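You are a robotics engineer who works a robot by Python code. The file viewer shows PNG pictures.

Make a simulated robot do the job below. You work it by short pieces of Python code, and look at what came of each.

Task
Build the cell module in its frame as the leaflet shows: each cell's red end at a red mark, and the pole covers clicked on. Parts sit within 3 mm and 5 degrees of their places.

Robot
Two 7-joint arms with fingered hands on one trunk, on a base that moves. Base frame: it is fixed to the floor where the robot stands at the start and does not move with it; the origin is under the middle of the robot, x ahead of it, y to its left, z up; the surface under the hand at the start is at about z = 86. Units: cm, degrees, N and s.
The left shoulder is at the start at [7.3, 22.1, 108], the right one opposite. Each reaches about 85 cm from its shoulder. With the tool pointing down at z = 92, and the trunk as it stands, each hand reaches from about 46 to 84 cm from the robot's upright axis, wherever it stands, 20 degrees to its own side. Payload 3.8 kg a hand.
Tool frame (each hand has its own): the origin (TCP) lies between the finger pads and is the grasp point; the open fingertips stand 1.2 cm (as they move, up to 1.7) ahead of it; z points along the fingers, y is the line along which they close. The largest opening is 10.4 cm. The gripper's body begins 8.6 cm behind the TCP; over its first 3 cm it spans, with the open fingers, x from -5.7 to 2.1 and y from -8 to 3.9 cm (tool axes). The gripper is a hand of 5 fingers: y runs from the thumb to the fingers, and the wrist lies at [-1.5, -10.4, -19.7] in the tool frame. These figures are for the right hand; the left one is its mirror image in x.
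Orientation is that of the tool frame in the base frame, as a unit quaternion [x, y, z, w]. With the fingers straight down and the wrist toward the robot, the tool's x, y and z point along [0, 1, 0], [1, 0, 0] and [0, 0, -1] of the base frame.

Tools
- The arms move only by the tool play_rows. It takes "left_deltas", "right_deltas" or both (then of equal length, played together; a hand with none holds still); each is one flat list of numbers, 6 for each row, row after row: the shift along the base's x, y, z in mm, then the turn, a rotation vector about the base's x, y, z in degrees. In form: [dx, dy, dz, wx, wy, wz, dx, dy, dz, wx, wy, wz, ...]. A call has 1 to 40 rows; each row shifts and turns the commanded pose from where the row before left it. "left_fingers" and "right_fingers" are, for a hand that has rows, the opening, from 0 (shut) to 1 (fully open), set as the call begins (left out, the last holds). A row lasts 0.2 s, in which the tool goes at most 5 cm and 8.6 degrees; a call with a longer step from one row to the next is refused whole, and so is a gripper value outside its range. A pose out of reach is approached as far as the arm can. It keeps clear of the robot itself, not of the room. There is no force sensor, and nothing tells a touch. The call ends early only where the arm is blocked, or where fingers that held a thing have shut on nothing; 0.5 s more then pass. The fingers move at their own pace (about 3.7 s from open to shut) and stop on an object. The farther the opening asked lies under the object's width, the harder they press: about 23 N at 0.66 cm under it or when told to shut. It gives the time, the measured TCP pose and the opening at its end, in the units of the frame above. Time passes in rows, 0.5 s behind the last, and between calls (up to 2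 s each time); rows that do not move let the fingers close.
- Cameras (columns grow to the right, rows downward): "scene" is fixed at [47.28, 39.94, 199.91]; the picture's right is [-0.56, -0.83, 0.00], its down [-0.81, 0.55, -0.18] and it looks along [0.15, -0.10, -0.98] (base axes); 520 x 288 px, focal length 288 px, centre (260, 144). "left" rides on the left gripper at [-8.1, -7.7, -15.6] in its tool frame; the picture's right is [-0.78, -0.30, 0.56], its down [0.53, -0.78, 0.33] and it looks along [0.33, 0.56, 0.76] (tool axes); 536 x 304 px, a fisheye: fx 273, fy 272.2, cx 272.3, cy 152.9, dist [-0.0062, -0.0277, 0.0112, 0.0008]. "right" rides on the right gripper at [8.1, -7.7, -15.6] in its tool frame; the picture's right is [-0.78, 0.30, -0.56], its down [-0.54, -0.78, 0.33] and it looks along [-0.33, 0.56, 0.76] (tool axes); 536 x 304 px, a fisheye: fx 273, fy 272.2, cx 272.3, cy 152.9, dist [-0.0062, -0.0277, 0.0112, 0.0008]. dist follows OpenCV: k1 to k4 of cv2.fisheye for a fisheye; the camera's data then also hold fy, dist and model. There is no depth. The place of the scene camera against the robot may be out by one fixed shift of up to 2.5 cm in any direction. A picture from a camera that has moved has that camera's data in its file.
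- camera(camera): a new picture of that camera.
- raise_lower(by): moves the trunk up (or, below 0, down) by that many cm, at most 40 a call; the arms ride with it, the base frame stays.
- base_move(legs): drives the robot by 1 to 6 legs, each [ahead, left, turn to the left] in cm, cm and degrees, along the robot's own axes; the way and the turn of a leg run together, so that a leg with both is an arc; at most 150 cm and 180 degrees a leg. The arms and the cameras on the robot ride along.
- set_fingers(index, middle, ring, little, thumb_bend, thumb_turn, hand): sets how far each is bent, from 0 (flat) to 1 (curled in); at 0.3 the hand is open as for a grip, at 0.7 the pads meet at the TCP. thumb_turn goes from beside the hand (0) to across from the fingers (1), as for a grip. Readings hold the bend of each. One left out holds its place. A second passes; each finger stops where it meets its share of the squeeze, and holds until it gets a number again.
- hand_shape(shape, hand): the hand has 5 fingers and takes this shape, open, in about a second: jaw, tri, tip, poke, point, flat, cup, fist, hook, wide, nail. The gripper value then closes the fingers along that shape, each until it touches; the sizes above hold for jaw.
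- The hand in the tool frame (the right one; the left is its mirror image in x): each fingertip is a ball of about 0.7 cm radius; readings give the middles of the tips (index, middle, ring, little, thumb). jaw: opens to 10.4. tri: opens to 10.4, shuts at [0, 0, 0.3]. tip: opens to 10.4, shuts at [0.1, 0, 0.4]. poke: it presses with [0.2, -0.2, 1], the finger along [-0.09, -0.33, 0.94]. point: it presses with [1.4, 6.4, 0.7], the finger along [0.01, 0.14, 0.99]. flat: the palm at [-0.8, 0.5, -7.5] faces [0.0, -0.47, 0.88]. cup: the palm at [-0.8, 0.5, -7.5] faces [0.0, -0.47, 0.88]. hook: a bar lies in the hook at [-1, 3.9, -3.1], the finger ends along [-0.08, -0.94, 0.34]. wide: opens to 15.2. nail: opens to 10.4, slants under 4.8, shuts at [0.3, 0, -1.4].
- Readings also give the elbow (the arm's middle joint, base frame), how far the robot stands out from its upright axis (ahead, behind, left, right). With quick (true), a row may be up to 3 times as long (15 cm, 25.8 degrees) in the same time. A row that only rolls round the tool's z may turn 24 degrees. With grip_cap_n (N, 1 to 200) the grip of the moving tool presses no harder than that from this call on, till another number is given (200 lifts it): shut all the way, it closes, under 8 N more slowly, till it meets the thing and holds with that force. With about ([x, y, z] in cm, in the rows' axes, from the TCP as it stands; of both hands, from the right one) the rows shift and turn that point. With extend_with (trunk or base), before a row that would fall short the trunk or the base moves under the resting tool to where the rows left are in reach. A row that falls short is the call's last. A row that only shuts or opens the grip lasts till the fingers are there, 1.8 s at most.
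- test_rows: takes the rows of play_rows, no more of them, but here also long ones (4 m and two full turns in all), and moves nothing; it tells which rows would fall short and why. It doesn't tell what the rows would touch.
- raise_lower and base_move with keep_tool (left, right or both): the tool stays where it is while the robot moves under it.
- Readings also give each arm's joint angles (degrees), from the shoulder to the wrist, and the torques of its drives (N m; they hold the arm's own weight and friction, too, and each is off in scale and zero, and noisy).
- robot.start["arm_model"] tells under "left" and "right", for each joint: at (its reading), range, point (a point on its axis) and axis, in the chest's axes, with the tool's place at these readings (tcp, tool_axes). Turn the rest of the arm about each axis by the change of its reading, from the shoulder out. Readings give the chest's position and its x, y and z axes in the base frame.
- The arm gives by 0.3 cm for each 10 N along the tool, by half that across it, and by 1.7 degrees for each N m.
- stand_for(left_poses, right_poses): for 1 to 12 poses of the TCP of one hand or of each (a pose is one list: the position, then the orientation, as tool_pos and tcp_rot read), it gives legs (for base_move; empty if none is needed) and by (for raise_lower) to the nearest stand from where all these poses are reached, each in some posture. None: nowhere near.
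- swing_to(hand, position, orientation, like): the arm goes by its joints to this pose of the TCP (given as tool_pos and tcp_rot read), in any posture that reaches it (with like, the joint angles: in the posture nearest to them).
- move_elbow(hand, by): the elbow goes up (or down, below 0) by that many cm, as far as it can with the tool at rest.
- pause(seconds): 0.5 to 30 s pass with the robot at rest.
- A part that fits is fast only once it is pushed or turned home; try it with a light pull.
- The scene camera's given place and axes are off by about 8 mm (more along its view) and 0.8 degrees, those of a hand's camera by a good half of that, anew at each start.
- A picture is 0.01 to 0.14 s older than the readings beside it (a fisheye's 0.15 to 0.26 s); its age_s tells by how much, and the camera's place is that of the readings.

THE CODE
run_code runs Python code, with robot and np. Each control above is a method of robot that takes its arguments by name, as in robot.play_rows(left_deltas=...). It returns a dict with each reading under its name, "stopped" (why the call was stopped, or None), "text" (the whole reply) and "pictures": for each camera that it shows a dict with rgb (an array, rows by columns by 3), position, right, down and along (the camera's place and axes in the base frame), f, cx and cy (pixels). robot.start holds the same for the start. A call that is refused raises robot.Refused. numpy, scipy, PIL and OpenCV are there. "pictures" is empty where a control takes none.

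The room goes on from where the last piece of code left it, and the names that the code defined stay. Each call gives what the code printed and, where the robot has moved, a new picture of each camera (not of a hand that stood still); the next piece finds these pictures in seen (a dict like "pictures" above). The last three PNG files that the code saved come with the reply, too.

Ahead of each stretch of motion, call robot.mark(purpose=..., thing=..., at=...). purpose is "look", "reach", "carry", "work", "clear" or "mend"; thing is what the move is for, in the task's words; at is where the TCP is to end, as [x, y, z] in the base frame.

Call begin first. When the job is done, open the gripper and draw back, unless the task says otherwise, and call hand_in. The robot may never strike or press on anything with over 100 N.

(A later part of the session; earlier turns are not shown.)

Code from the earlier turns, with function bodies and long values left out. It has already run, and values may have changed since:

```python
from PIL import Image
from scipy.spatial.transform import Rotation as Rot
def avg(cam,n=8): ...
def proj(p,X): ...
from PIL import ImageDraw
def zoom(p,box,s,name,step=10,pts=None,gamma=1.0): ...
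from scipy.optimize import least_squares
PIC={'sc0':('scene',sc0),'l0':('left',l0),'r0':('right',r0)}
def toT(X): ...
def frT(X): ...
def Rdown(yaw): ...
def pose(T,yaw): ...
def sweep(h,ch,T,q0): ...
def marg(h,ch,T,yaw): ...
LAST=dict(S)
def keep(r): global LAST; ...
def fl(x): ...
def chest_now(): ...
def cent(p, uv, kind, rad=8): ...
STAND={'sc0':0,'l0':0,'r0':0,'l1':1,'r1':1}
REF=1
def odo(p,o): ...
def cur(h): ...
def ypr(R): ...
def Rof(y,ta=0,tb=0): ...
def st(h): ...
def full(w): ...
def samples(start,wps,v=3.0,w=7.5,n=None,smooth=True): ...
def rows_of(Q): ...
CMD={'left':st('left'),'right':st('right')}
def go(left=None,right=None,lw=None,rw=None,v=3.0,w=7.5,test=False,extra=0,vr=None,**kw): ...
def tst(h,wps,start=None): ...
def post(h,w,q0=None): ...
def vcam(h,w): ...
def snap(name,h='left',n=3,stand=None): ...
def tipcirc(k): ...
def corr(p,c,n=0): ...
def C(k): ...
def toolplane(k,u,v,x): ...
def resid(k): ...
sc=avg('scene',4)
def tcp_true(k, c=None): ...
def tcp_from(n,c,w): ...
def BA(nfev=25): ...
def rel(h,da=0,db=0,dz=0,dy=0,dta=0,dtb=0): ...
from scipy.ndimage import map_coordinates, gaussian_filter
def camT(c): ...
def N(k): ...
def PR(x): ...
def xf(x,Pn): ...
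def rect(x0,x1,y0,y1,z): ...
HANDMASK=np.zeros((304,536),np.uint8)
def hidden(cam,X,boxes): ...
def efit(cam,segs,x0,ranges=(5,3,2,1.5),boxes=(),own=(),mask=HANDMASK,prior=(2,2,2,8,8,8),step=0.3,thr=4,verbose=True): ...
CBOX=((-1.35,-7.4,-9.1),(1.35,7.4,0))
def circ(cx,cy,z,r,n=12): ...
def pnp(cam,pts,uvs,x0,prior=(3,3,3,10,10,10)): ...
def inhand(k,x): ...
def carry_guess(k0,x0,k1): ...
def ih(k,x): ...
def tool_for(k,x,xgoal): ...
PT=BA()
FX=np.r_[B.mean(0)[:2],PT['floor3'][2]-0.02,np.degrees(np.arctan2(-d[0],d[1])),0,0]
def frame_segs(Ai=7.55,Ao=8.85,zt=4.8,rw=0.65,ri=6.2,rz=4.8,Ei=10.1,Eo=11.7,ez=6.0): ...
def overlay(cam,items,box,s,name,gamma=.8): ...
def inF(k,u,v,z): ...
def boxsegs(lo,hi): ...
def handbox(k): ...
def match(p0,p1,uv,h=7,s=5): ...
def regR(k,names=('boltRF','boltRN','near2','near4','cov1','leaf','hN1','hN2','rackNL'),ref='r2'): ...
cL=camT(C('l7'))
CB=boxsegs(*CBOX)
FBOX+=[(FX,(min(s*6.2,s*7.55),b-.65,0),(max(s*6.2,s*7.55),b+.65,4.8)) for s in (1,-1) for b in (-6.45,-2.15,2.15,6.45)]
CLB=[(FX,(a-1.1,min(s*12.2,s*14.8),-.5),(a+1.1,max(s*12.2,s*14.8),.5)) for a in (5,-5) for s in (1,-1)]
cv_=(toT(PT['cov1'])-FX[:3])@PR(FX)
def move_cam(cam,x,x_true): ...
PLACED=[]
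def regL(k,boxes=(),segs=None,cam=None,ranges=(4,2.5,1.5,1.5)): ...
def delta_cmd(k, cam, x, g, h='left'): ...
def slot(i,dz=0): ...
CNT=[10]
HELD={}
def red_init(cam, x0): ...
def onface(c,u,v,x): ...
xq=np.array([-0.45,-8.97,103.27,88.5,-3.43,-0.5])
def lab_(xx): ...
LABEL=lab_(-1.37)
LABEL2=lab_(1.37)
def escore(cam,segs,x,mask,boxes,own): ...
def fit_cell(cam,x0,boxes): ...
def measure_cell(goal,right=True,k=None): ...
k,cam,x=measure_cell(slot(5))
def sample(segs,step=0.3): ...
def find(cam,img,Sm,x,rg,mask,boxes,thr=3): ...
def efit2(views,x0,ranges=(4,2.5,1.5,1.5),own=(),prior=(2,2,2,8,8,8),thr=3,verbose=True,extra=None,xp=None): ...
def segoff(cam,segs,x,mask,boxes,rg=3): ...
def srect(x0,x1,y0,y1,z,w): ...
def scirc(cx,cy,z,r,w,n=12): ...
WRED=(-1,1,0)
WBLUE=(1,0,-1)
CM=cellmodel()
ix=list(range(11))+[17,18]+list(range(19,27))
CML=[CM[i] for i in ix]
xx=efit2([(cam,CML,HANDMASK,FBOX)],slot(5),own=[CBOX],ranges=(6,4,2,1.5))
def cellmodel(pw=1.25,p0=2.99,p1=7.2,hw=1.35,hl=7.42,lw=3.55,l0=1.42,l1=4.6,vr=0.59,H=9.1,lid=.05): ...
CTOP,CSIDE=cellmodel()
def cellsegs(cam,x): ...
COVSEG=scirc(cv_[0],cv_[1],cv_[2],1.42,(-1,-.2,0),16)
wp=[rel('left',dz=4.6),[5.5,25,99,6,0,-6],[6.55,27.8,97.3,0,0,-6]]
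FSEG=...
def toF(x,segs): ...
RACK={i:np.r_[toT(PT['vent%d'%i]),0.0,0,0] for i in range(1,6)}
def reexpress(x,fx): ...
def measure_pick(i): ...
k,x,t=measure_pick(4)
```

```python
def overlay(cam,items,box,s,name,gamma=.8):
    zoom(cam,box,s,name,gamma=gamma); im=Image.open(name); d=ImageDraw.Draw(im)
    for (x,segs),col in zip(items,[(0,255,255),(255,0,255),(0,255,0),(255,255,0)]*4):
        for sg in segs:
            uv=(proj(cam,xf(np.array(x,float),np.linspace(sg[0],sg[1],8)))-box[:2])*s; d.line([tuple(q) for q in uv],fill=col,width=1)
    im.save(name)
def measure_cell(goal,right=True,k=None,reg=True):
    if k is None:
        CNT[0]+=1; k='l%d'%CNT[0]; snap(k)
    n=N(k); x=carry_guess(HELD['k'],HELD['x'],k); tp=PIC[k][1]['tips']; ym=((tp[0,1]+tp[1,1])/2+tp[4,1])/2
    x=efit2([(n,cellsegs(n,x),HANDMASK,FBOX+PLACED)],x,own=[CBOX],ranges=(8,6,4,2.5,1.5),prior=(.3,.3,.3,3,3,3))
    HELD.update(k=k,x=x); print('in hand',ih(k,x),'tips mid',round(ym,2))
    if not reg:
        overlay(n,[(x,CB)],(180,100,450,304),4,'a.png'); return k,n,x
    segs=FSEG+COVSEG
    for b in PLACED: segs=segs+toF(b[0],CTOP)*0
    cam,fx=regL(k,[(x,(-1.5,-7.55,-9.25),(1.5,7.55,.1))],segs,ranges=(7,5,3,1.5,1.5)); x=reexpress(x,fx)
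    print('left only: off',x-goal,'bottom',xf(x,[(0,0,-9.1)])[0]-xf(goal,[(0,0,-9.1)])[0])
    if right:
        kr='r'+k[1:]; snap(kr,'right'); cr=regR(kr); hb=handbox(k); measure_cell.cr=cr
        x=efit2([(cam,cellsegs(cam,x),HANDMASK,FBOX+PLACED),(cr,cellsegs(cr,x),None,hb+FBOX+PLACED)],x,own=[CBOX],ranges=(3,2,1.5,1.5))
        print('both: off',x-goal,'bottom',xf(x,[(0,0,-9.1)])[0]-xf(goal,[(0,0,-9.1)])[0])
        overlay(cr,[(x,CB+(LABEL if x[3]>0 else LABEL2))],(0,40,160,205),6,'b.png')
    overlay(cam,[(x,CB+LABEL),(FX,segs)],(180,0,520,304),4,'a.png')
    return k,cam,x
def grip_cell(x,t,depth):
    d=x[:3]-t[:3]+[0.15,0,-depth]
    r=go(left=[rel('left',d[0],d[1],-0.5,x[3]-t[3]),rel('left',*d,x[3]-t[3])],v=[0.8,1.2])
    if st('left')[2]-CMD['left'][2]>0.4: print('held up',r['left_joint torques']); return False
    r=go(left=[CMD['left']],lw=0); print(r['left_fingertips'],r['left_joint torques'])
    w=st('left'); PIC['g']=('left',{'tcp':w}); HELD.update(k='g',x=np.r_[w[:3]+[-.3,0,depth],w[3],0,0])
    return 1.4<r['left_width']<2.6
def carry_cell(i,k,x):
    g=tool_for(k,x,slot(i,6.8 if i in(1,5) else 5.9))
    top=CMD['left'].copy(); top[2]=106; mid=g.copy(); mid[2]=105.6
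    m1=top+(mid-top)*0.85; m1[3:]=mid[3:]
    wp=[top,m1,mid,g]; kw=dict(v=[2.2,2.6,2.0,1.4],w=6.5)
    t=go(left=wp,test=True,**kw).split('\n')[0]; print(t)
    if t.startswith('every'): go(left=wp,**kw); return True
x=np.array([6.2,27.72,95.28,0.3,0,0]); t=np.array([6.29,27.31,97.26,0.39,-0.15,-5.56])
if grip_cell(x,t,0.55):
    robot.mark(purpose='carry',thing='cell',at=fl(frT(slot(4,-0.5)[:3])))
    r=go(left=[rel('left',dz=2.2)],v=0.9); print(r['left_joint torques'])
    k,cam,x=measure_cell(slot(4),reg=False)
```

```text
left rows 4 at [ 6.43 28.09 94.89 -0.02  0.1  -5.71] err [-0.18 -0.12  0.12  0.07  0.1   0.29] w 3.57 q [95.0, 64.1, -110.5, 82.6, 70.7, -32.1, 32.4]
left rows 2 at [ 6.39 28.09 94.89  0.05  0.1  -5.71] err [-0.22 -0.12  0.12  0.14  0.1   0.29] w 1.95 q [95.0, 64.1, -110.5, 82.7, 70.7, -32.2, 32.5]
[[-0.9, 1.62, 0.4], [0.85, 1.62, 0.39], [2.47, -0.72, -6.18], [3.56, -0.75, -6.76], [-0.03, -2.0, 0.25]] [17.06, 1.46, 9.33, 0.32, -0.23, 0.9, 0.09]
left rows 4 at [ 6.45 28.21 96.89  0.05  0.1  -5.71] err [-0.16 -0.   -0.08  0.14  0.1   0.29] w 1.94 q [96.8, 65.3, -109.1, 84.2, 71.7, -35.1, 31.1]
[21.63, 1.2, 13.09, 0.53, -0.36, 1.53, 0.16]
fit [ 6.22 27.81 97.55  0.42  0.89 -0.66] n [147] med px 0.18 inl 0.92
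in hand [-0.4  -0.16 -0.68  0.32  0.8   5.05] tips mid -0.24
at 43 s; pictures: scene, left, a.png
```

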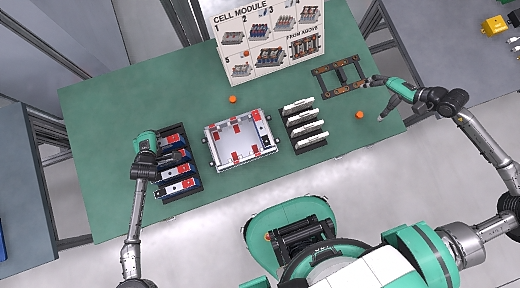

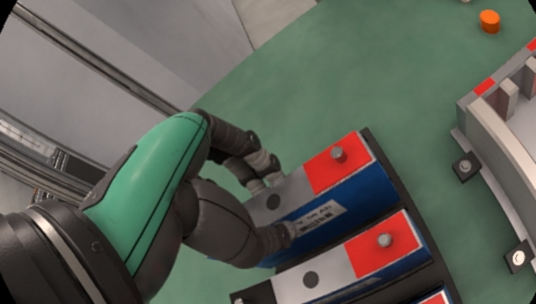

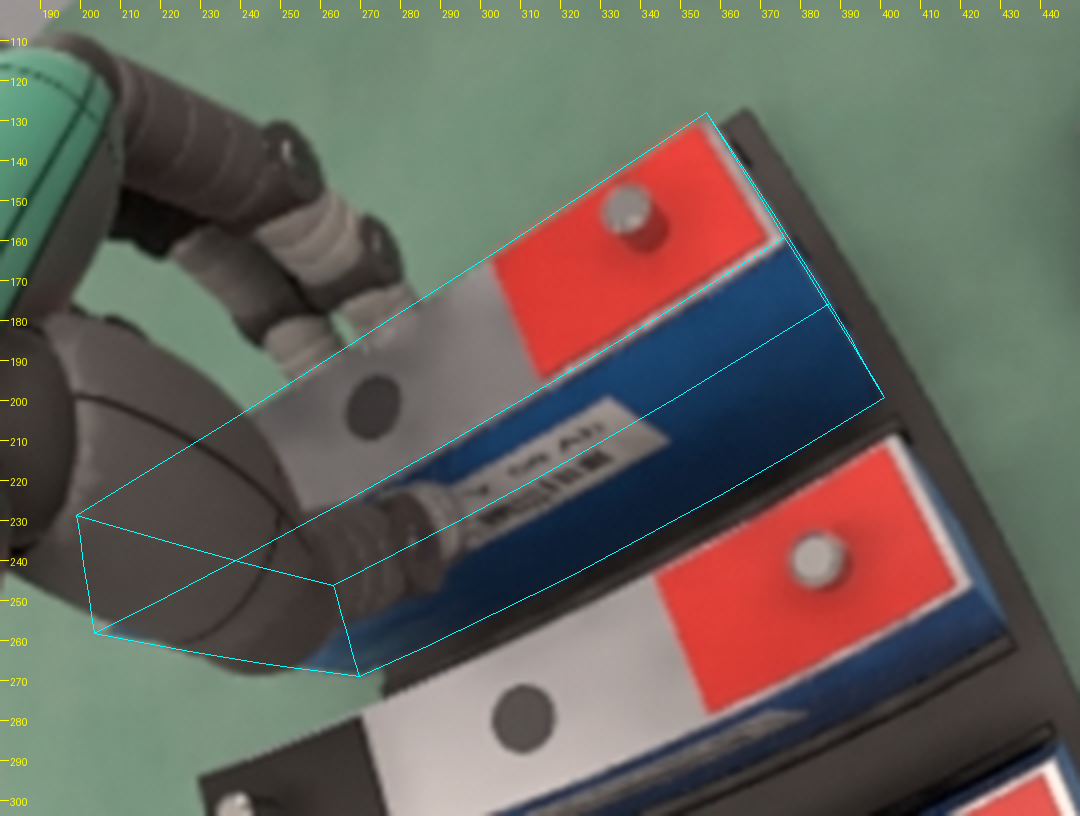

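```python
MM=[]
for k_,(h,p) in PIC.items():
    if h=='left' and 'tcp' in p and 'position' in p:
        w=p['tcp']; R=Rof(*w[3:]); c=camT(p); o=R.T@(c['position']-w[:3]); M=R.T@np.stack([c['right'],c['down'],c['along']],1); MM.append((o,M))
        print(k_,o,np.degrees(Rot.from_matrix(M).as_rotvec()),p['age_s'])
kk='l%d'%(CNT[0]-1); n=N(kk); print(kk)
xx=efit2([(n,cellsegs(n,RACK[4]),HANDMASK,[(RACK[4],(-2,-8,-9.1),(2,8,-7))])],RACK[4]+[0,.4,0,0,0,0],own=[CBOX],prior=(.3,.3,.3,1,.3,.3),ranges=(5,3,2,1.5)); print(ih(kk,xx))
for q in (kk,k):
    n=N(q); xx=efit2([(n,CTOP,HANDMASK,[])],RACK[3]+[0,.2,0,0,0,0],own=[CBOX],prior=(.3,.3,.3,1,.3,.3),ranges=(7,5,3,2,1.5))
    regL(q,[(RACK[j],)+CBOX for j in range(1,5)],FSEG+COVSEG+toF(RACK[3],CTOP),ranges=(7,4,2.5,1.5))
```

```text
l2 [ -8.18  -7.76 -15.78] [ -38.59  -38.79 -143.6 ] 0.247
l3 [ -8.22  -7.85 -15.72] [ -38.63  -38.5  -143.68] 0.249
l4 [ -8.21  -7.69 -15.6 ] [ -38.52  -38.33 -143.94] 0.231
l5 [ -8.13  -7.87 -15.48] [ -38.43  -38.49 -143.51] 0.23
l6 [ -8.21  -7.85 -15.54] [ -38.63  -38.53 -143.52] 0.246
l7 [ -8.29  -7.78 -15.6 ] [ -38.84  -38.51 -143.61] 0.231
l11 [ -8.17  -7.79 -15.78] [ -38.42  -38.41 -143.56] 0.228
l12 [ -8.06  -7.76 -15.65] [ -38.48  -38.77 -143.49] 0.227
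l13 [ -8.11  -7.75 -15.65] [ -38.34  -38.64 -143.51] 0.244
l14 [ -8.03  -7.71 -15.53] [ -38.77  -38.49 -143.59] 0.226
l15 [ -8.03  -7.72 -15.73] [ -38.5   -38.57 -143.6 ] 0.225
l16 [ -8.21  -7.73 -15.63] [ -38.66  -38.51 -143.6 ] 0.24
l15
fit [ 6.23 28.12 95.57  0.02 -0.18 -0.09] n [118] med px 0.25 inl 0.92
[ 0.41 -0.31  1.87  0.04 -0.28  5.62]
fit [ 0.71 28.19 95.41 -0.15 -0.2  -0.11] n [60] med px 0.1 inl 0.98
fit [-0.41  0.18 86.15 -0.24  0.18 -0.09] n [165] med px 0.19 inl 0.95
fit [ 0.64 27.87 95.51  0.27 -0.28 -0.12] n [61] med px 0.1 inl 0.98
fit [-0.28 -0.14 86.25  0.15  0.19 -0.09] n [155] med px 0.19 inl 0.94
at 43 s; pictures: none, as the robot has not moved
```

```python
MO=np.mean([m[0] for m in MM],0); MR=Rot.from_matrix([m[1] for m in MM]).mean().as_matrix()
def snap(name,h='left',n=3,stand=None):
    p=avg(h,n); PIC[name]=(h,p); STAND[name]=REF if stand is None else stand
    if h!='scene': p['tcp']=st(h); p['tips']=np.array(LAST[h+'_fingertips'])
    if h=='left':
        c=camT(p); R=np.stack([c['right'],c['down'],c['along']],1)@MR.T; p['tcp']=np.r_[c['position']-R@MO,ypr(R)]
    return p
xg=x.copy(); xg[5]=0.5
carry_cell(4,k,xg)
```

```text
every row is in reach
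left rows 26 at [ -0.08  -4.96 100.53 -89.93  -6.14   0.92] err [-0.16 -0.11  0.09  0.27  0.07  0.1 ] w 1.89 q [88.5, 34.5, -91.4, 72.6, 125.8, -61.8, -63.4]
at 50 s; pictures: scene, left
```

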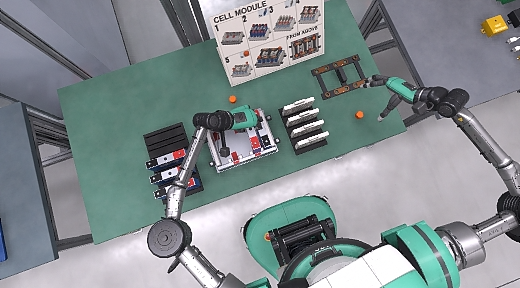

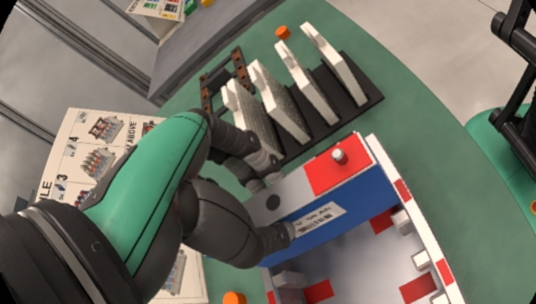

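```python
print(LAST['left_joint torques']); k,cam,x=measure_cell(slot(4))
```

```text
[24.41, 1.69, 12.13, 1.95, 1.32, 0.55, 0.16]
fit [ -0.54  -4.67 101.2  -91.08  -1.26   0.3 ] n [156] med px 0.21 inl 0.81
in hand [-0.35 -0.23 -0.67 -1.08  0.55  4.76] tips mid -0.24
fit [-0.25 -0.16 86.52  0.06  0.1   0.07] n [116] med px 0.11 inl 0.87
left only: off [-0.32 -0.19  5.6  -1.14 -1.36  0.23] bottom [-0.36 -0.4   5.6 ]
regR 8 [ 0.02  0.01  0.1  -0.01  0.05  0.  ]
fit [ -0.62  -4.81 100.81 -90.76  -1.29  -0.57] n [156, 100] med px 0.2 inl 0.84
both: off [-0.31 -0.2   5.6  -0.88 -1.29 -0.57] bottom [-0.22 -0.4   5.6 ]
at 50 s; pictures: b.png, a.png
```

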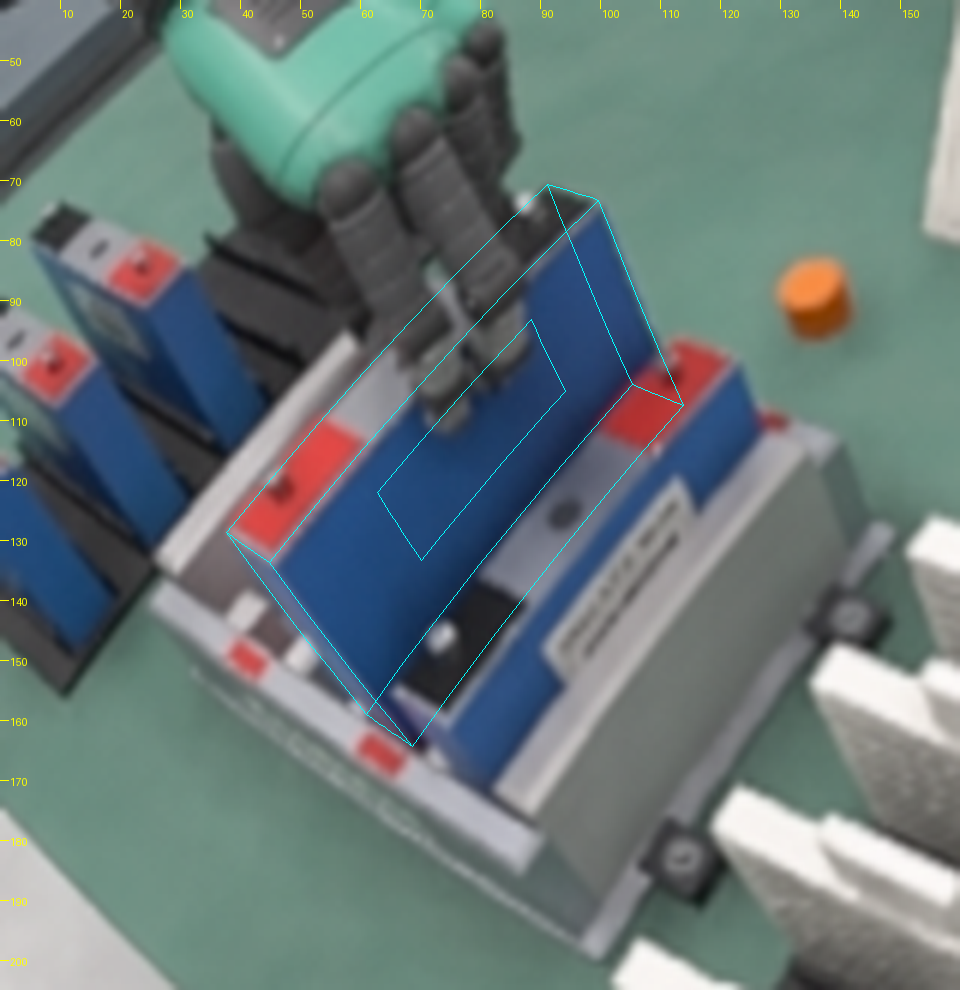

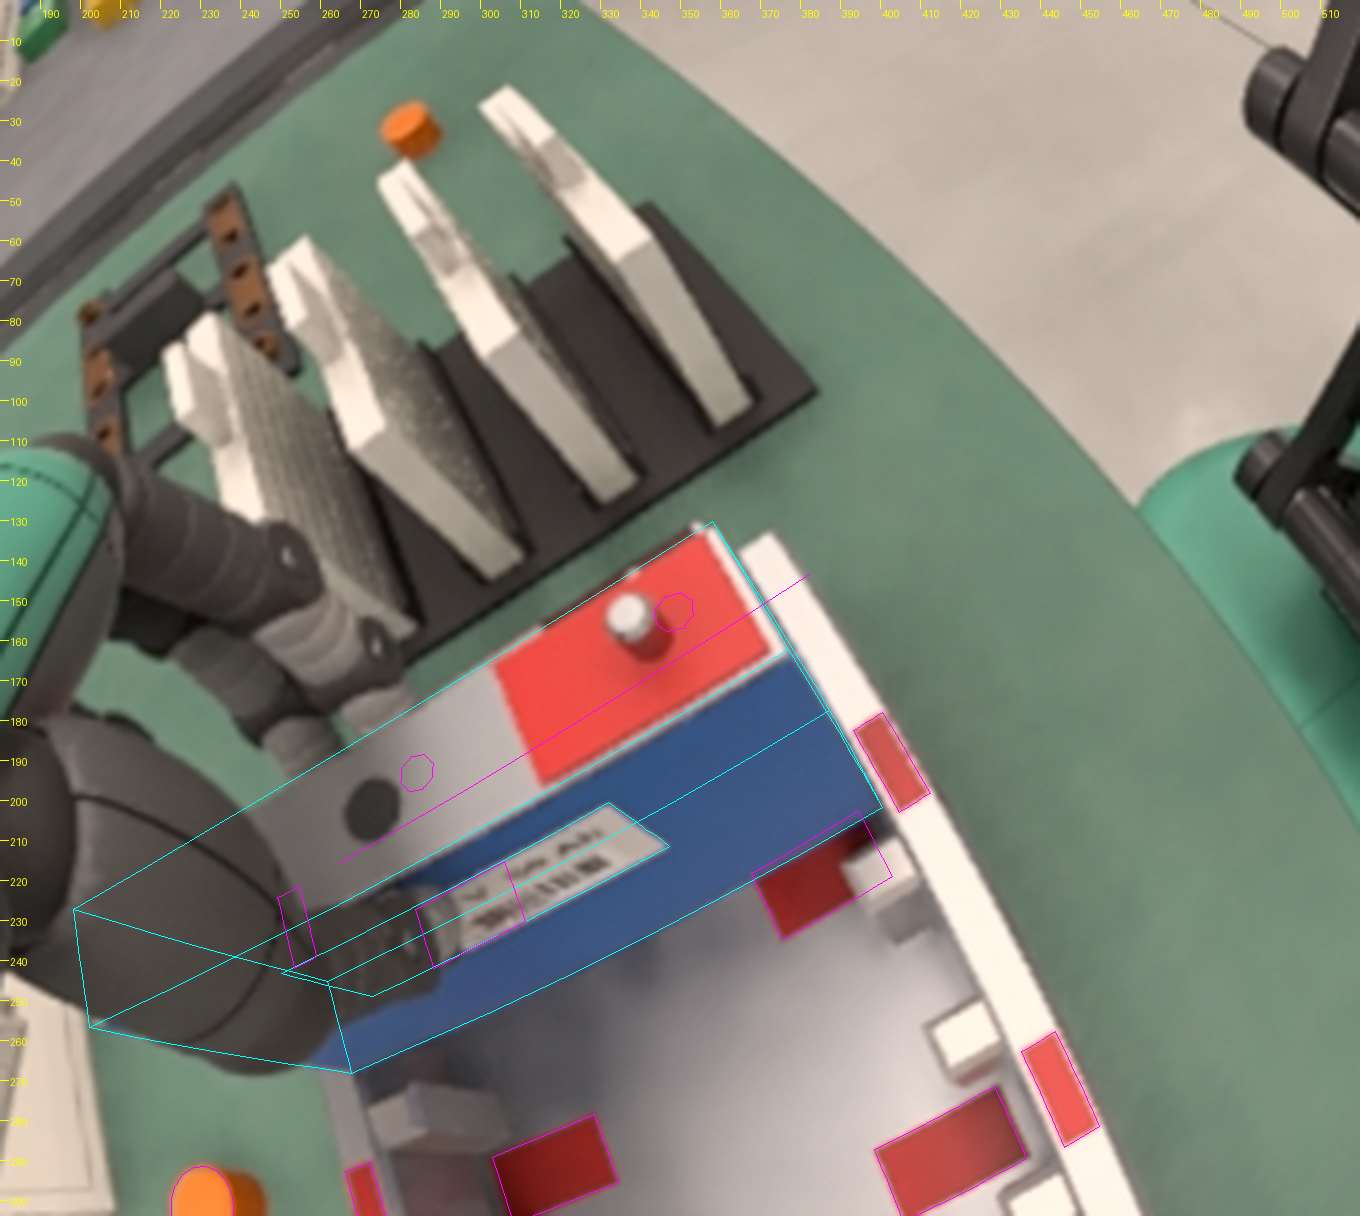

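```python
CSIDE[1]=CSIDE[1][:2]; LABEL2=[]
xm=slot(4)+[-0.31,-0.2,5.6,-1.0,-1.3,-0.2]
r=go(left=[delta_cmd(k,cam,xm,slot(4,5.15))],v=0.4,w=1)
k,cam,x=measure_cell(slot(4))
```

```text
left rows 3 at [  0.08  -4.87 100.04 -89.24  -4.88   0.94] err [-0.31 -0.24  0.05 -0.05  0.05  0.01] w 1.86 q [88.6, 33.8, -91.9, 71.8, 124.9, -61.7, -62.5]
fit [ -0.16  -4.64 100.52 -88.72   0.04   0.48] n [132] med px 0.15 inl 0.89
in hand [-0.34 -0.17 -0.56  0.56  0.46  4.94] tips mid -0.28
fit [-0.13 -0.16 86.24  0.31  0.17 -0.03] n [137] med px 0.11 inl 0.89
left only: off [-0.05 -0.14  5.2   0.98 -0.13  0.51] bottom [-0.13 -0.16  5.2 ]
regR 9 [ 0.03  0.02  0.11 -0.    0.05 -0.  ]
fit [ -0.35  -4.71 100.52 -88.44  -0.12  -0.78] n [132, 98] med px 0.2 inl 0.93
both: off [-0.05 -0.09  5.31  1.45 -0.12 -0.78] bottom [ 0.08 -0.11  5.31]
at 51 s; pictures: scene, left, b.png, a.png
```

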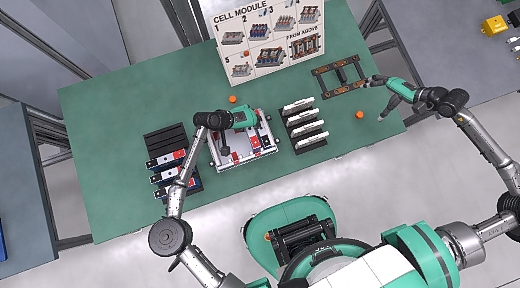

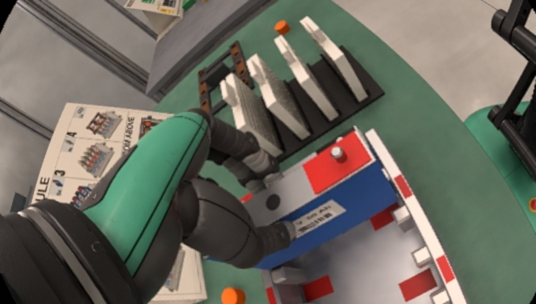

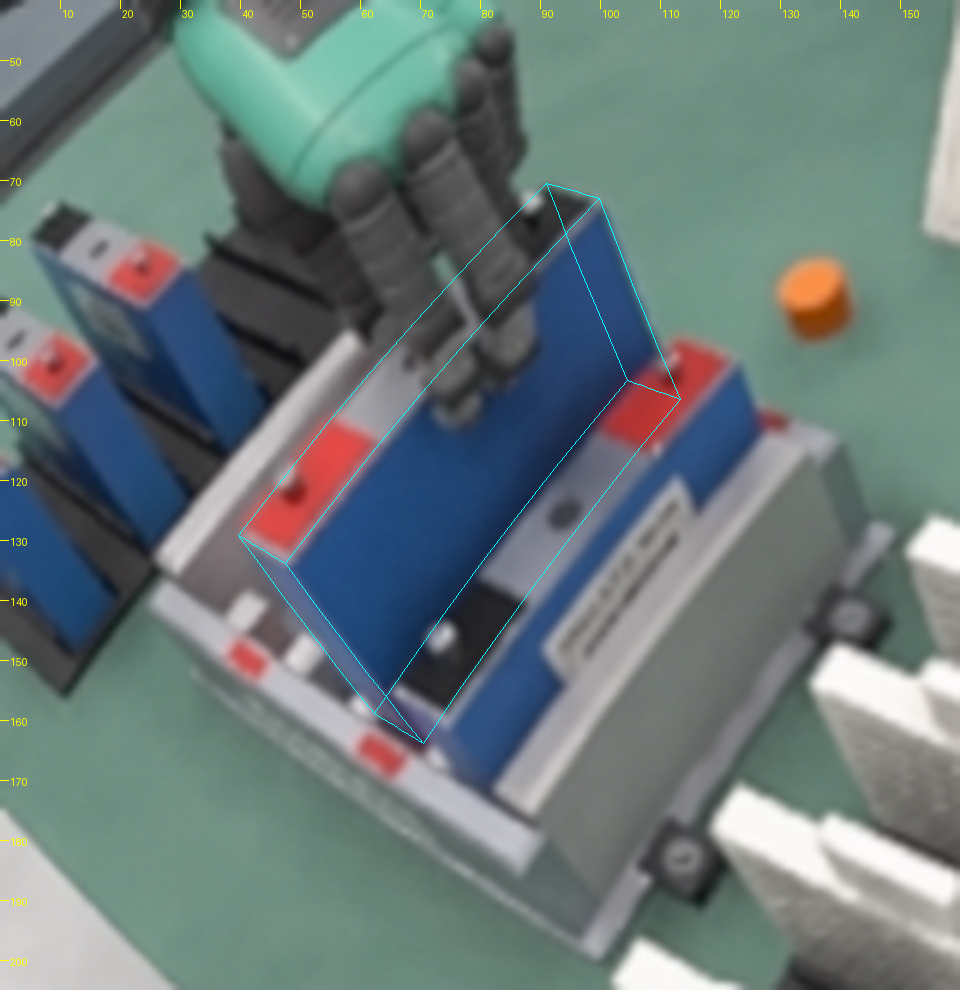

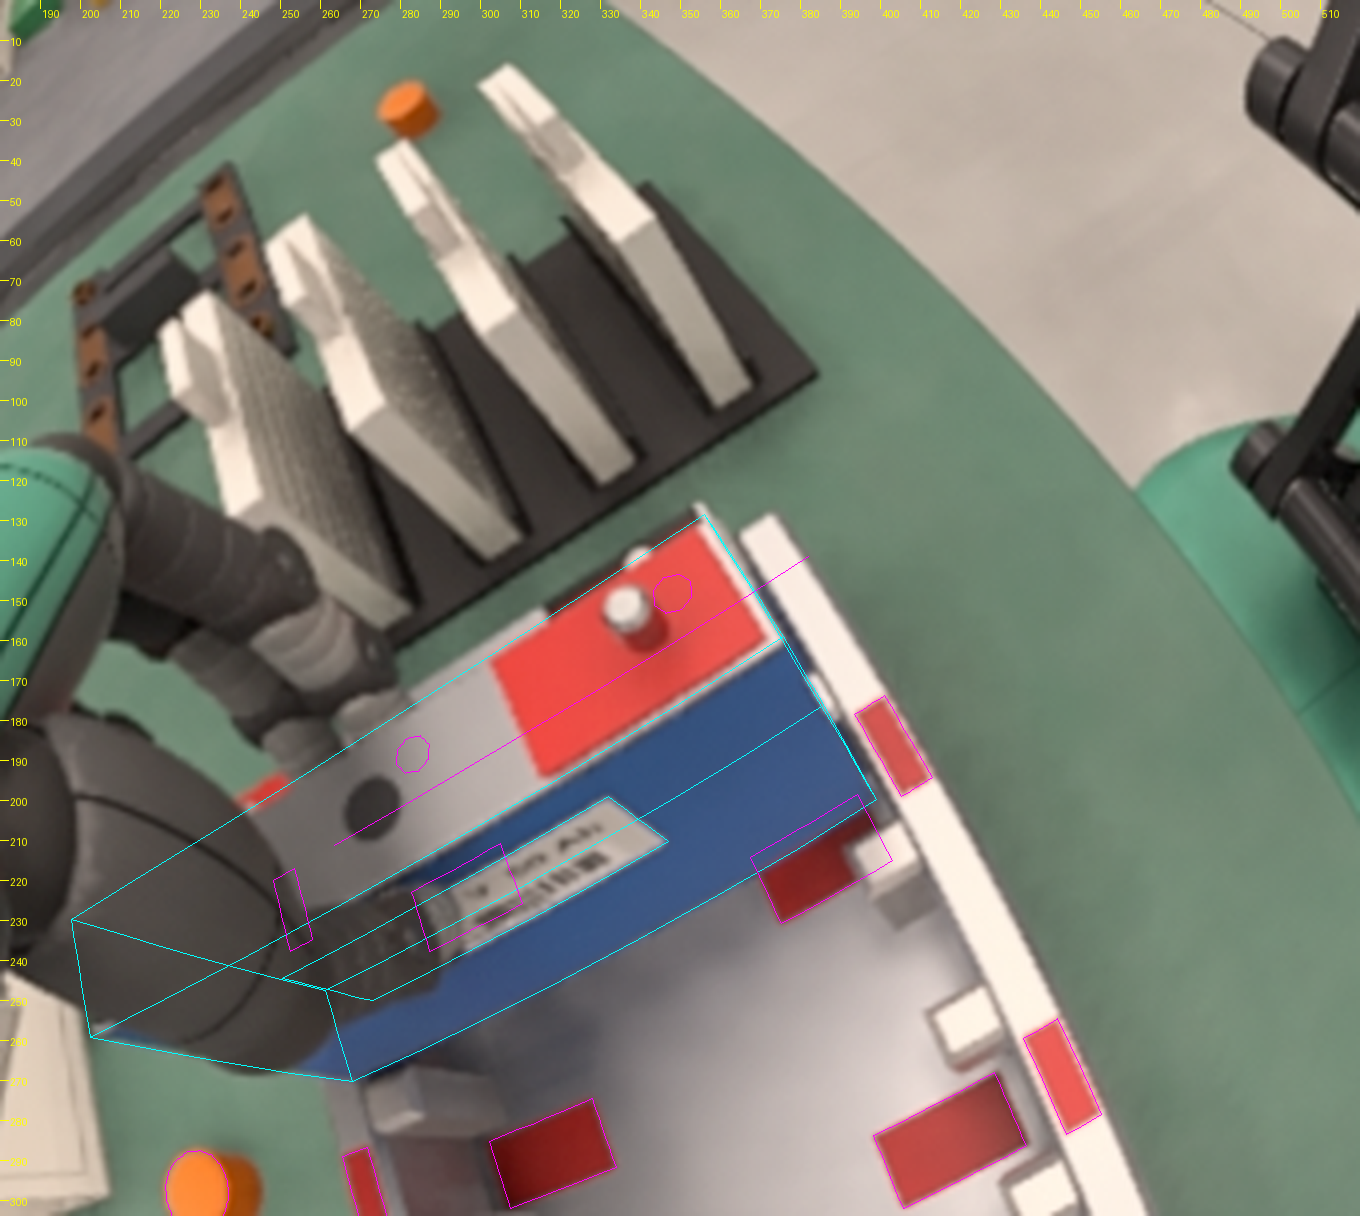

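```python
xm=slot(4)+[-0.05,-0.12,5.25,0.9,-0.1,0.0]
T0=np.array(LAST['left_joint torques']); print(T0)
g1=delta_cmd(k,cam,xm,slot(4,5.05)); g2=delta_cmd(k,cam,xm,slot(4,3.8))
r=go(left=[g1,g2],v=0.5,w=1); print(r['left_joint torques'])
k,cam,x=measure_cell(slot(4))
```

```text
[24.84  1.77 11.88  2.08  1.21  0.72  0.17]
left rows 5 at [  0.36  -4.62  98.98 -89.8   -5.08   0.82] err [-0.08 -0.1   0.44  0.28 -0.27 -0.18] w 1.84 q [87.1, 33.3, -91.5, 70.3, 124.8, -61.8, -64.4]
[20.72, 1.4, 9.38, 2.58, 1.07, -0.42, 0.11]
fit [  0.16  -4.39  99.66 -91.03  -0.51   3.8 ] n [145] med px 0.2 inl 0.89
in hand [-0.24 -0.2  -0.64 -1.03 -2.99  4.58] tips mid -0.21
fit [-0.08 -0.15 86.36  0.09  0.09  0.05] n [131] med px 0.11 inl 0.9
left only: off [ 0.22  0.08  4.21 -1.12 -0.6   3.75] bottom [-0.37 -0.01  4.23]
regR 9 [0.04 0.03 0.11 0.   0.04 0.01]
fit [ -0.07  -4.54  99.44 -90.49  -0.52   2.28] n [146, 94] med px 0.18 inl 0.87
both: off [ 0.24  0.08  4.23 -0.61 -0.52  2.28] bottom [-0.12 -0.01  4.24]
at 52 s; pictures: scene, left, b.png, a.png
```

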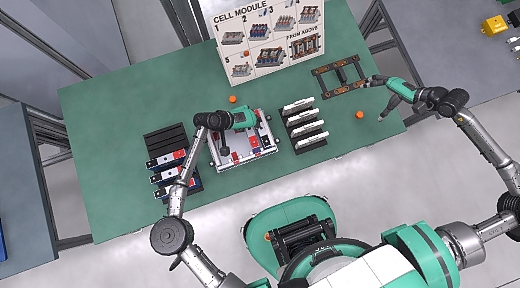

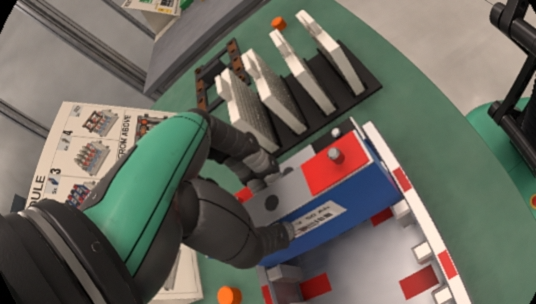

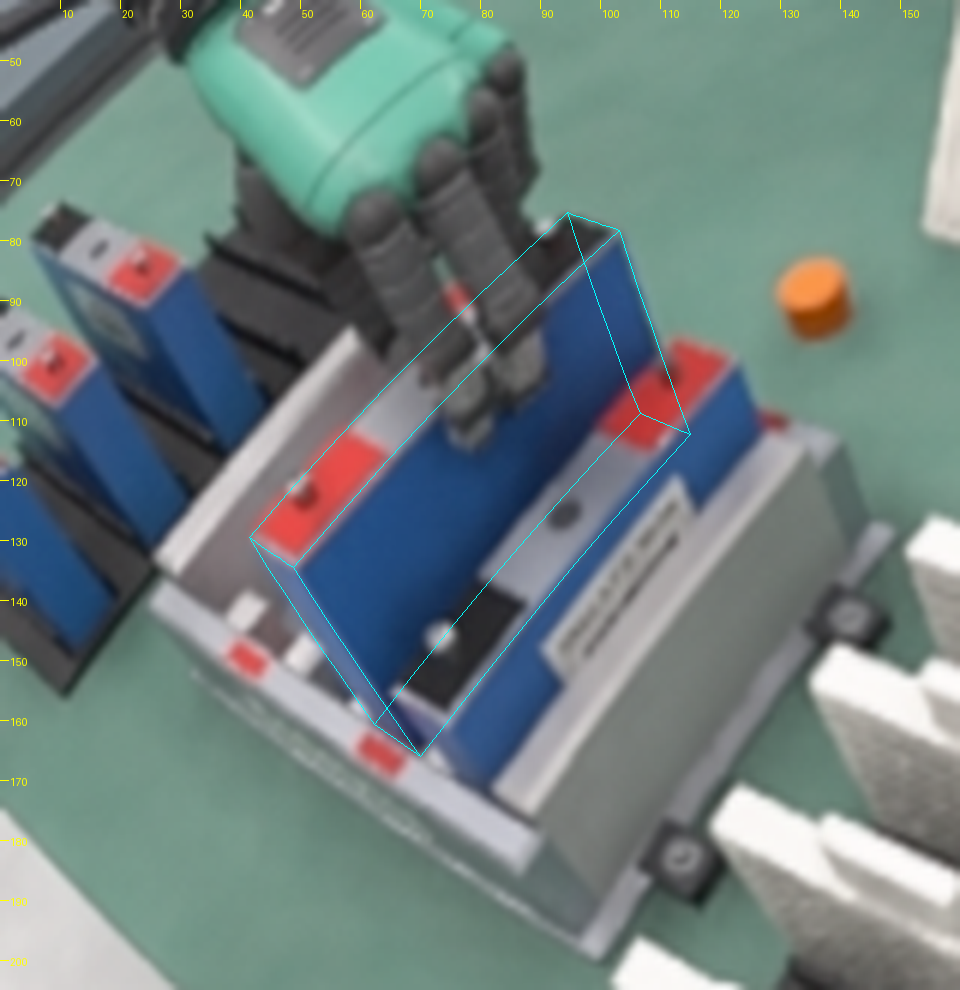

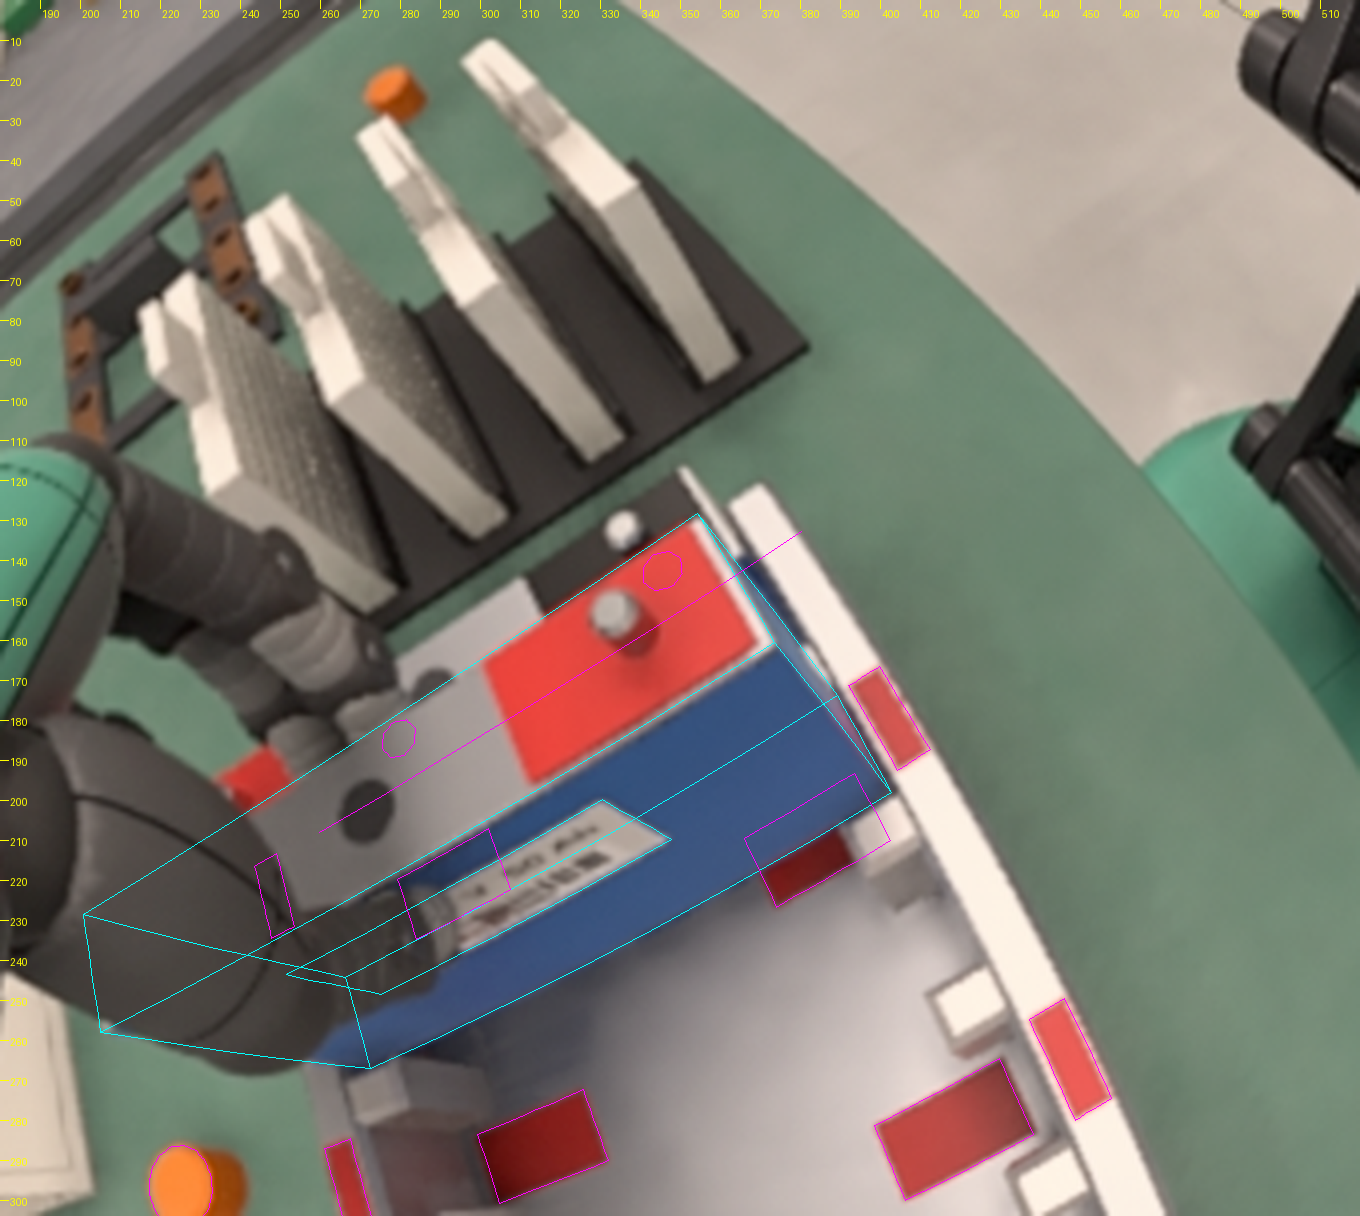

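```python
robot.mark(purpose='mend',thing='cell',at=fl(frT(st('left')[:3]+[0,0,-1.2])))
wp=[rel('left',0.15,0,0.75),rel('left',0.42,0,0.78,0.5),rel('left',0.18,0,0.35,0.5,0,-1.6),rel('left',0.12,0,-0.7,0.5,0,-1.6)]
r=go(left=wp,v=0.45,w=1.5); print(r['left_joint torques'])
k,cam,x=measure_cell(slot(4))
```

```text
left rows 7 at [  0.29  -4.65  97.92 -89.69  -4.56  -0.5 ] err [-0.27 -0.13  0.08 -0.11  0.25  0.09] w 1.83 q [86.2, 33.8, -91.6, 71.7, 122.9, -59.8, -64.2]
[24.45, 1.87, 12.11, 1.24, 0.84, 0.83, 0.05]
fit [  0.13  -4.45  98.56 -90.83  -0.31   3.49] n [131] med px 0.14 inl 0.98
in hand [-0.31 -0.2  -0.58 -1.18 -4.02  4.15] tips mid -0.22
fit [-0.02 -0.23 86.19  0.12  0.13  0.06] n [136] med px 0.1 inl 0.9
left only: off [ 0.12  0.11  3.27 -0.96 -0.44  3.43] bottom [-0.42  0.04  3.29]
regR 9 [ 0.05  0.03  0.09  0.    0.03 -0.  ]
fit [ -0.14  -4.51  98.54 -89.67  -0.3    0.36] n [139, 92] med px 0.2 inl 0.85
both: off [ 0.16  0.11  3.33  0.21 -0.3   0.36] bottom [0.11 0.06 3.33]
at 54 s; pictures: scene, left, b.png, a.png
```

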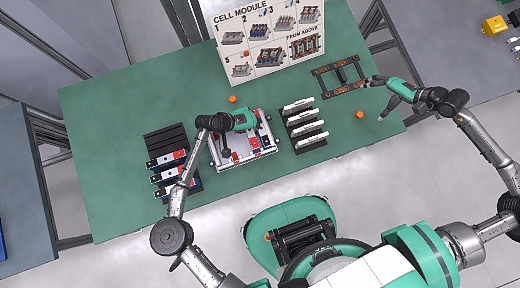

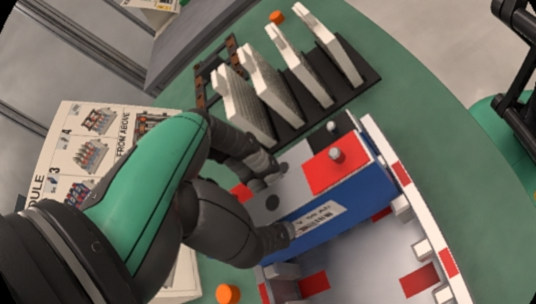

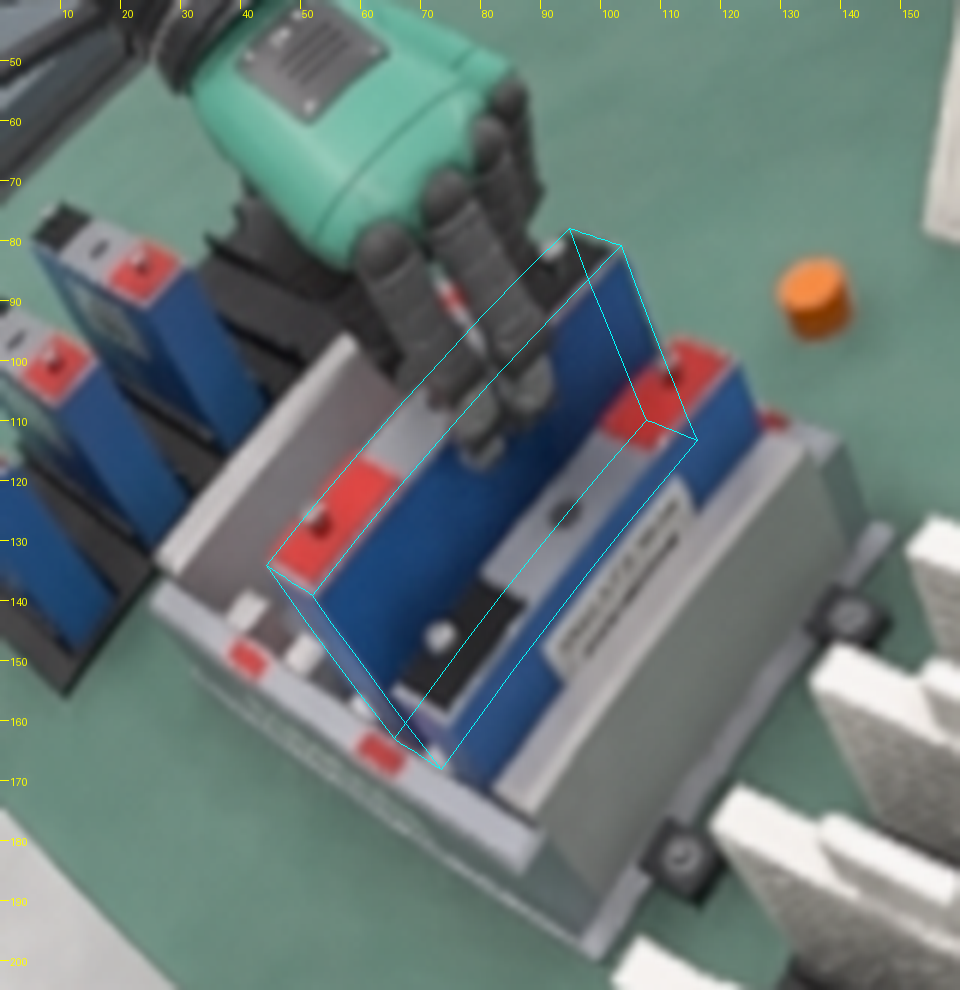

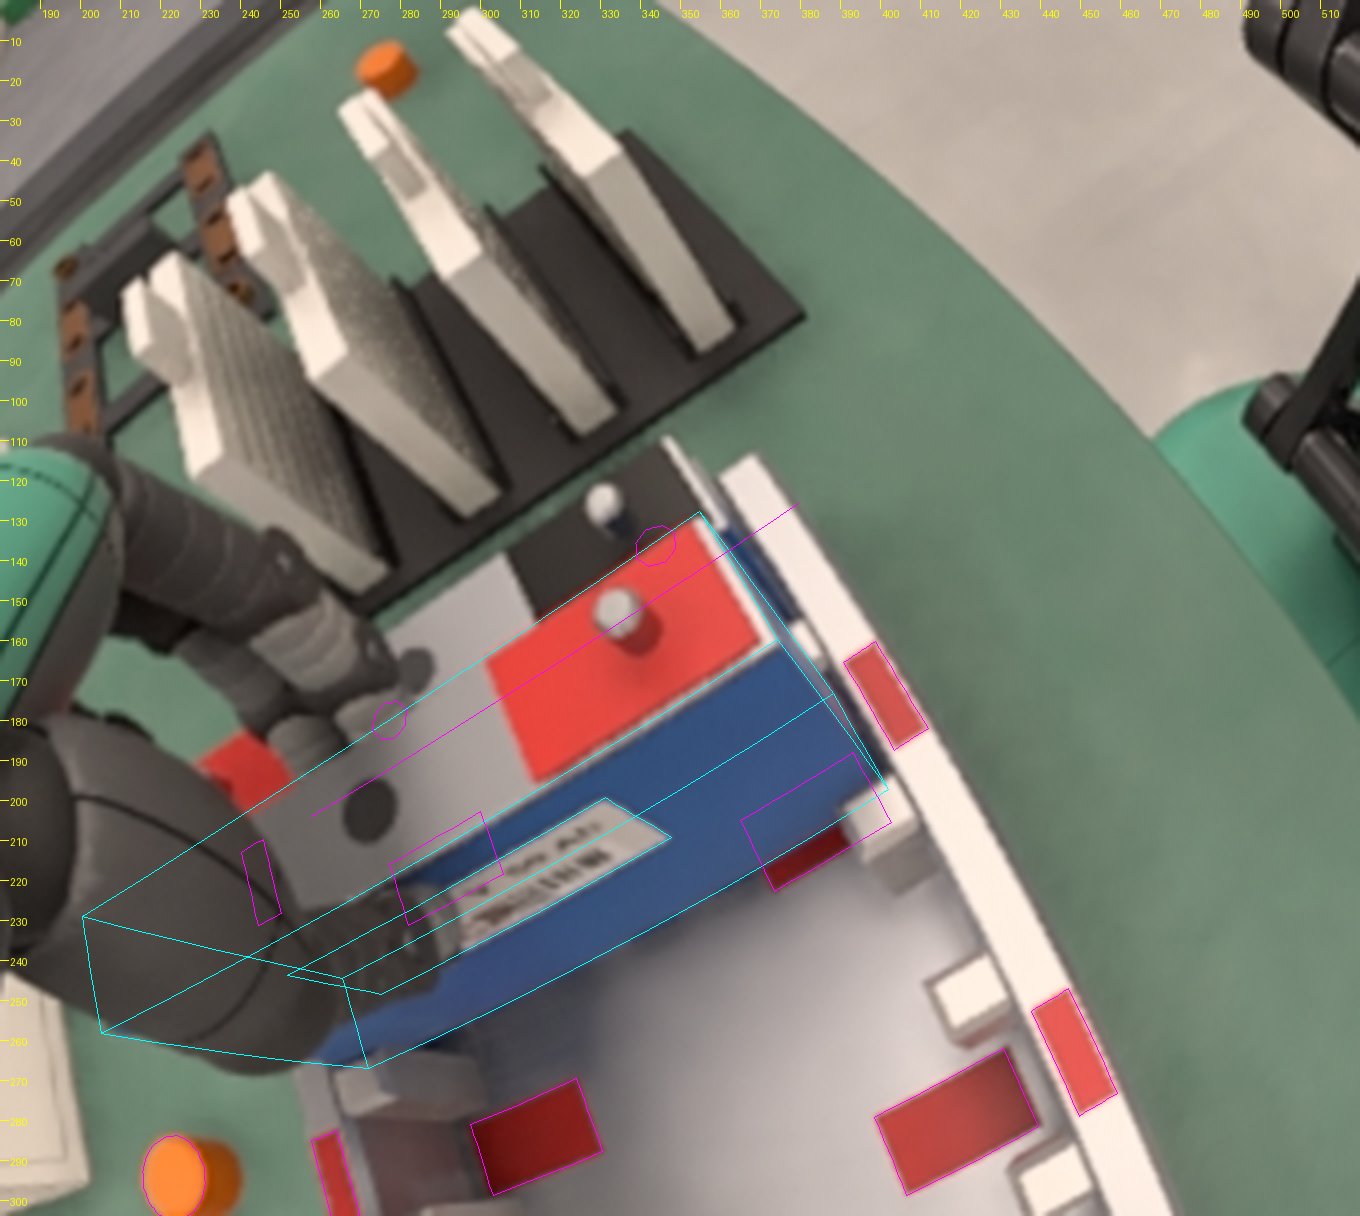

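```python
robot.mark(purpose='carry',thing='cell',at=fl(frT(st('left')[:3]+[-.1,-.12,-2.5])))
r=go(left=[rel('left',-0.1,-0.12,-2.55)],v=0.75); print(r['left_joint torques'],r['left_bend'],r['left_fingertips'])
k,cam,x=measure_cell(slot(4))
```

```text
left rows 5 at [  0.26  -4.63  95.69 -89.58  -4.77  -0.65] err [-0.19  0.    0.4   0.01  0.04 -0.06] w 1.74 q [84.6, 33.4, -92.8, 70.8, 123.5, -57.8, -66.5]
[20.23, 1.94, 9.38, 2.11, 0.68, 0.22, 0.07] [0.63, 0.64, 1.0, 1.0, 0.6, 1.0] [[-0.84, 1.48, 0.4], [0.81, 1.44, 0.36], [2.56, -0.38, -6.47], [3.66, -0.57, -7.11], [-0.05, -2.17, 0.29]]
fit [ -0.27  -4.4   96.41 -90.98  -0.73   3.74] n [128] med px 0.21 inl 0.96
in hand [-0.42 -0.22 -0.55 -1.3  -4.4   4.12] tips mid -0.36
fit [-0.31 -0.23 86.42  0.16 -0.    0.03] n [128] med px 0.1 inl 0.89
left only: off [ 0.03  0.13  0.88 -1.13 -0.72  3.71] bottom [-0.56  0.01  0.9 ]
regR 9 [ 0.04 -0.02  0.03  0.    0.03 -0.01]
fit [ -0.22  -4.51  96.12 -89.75  -0.56   0.31] n [136, 72] med px 0.18 inl 0.83
both: off [ 0.09  0.11  0.91  0.14 -0.56  0.31] bottom [0.04 0.02 0.91]
at 55 s; pictures: scene, left, b.png, a.png
```

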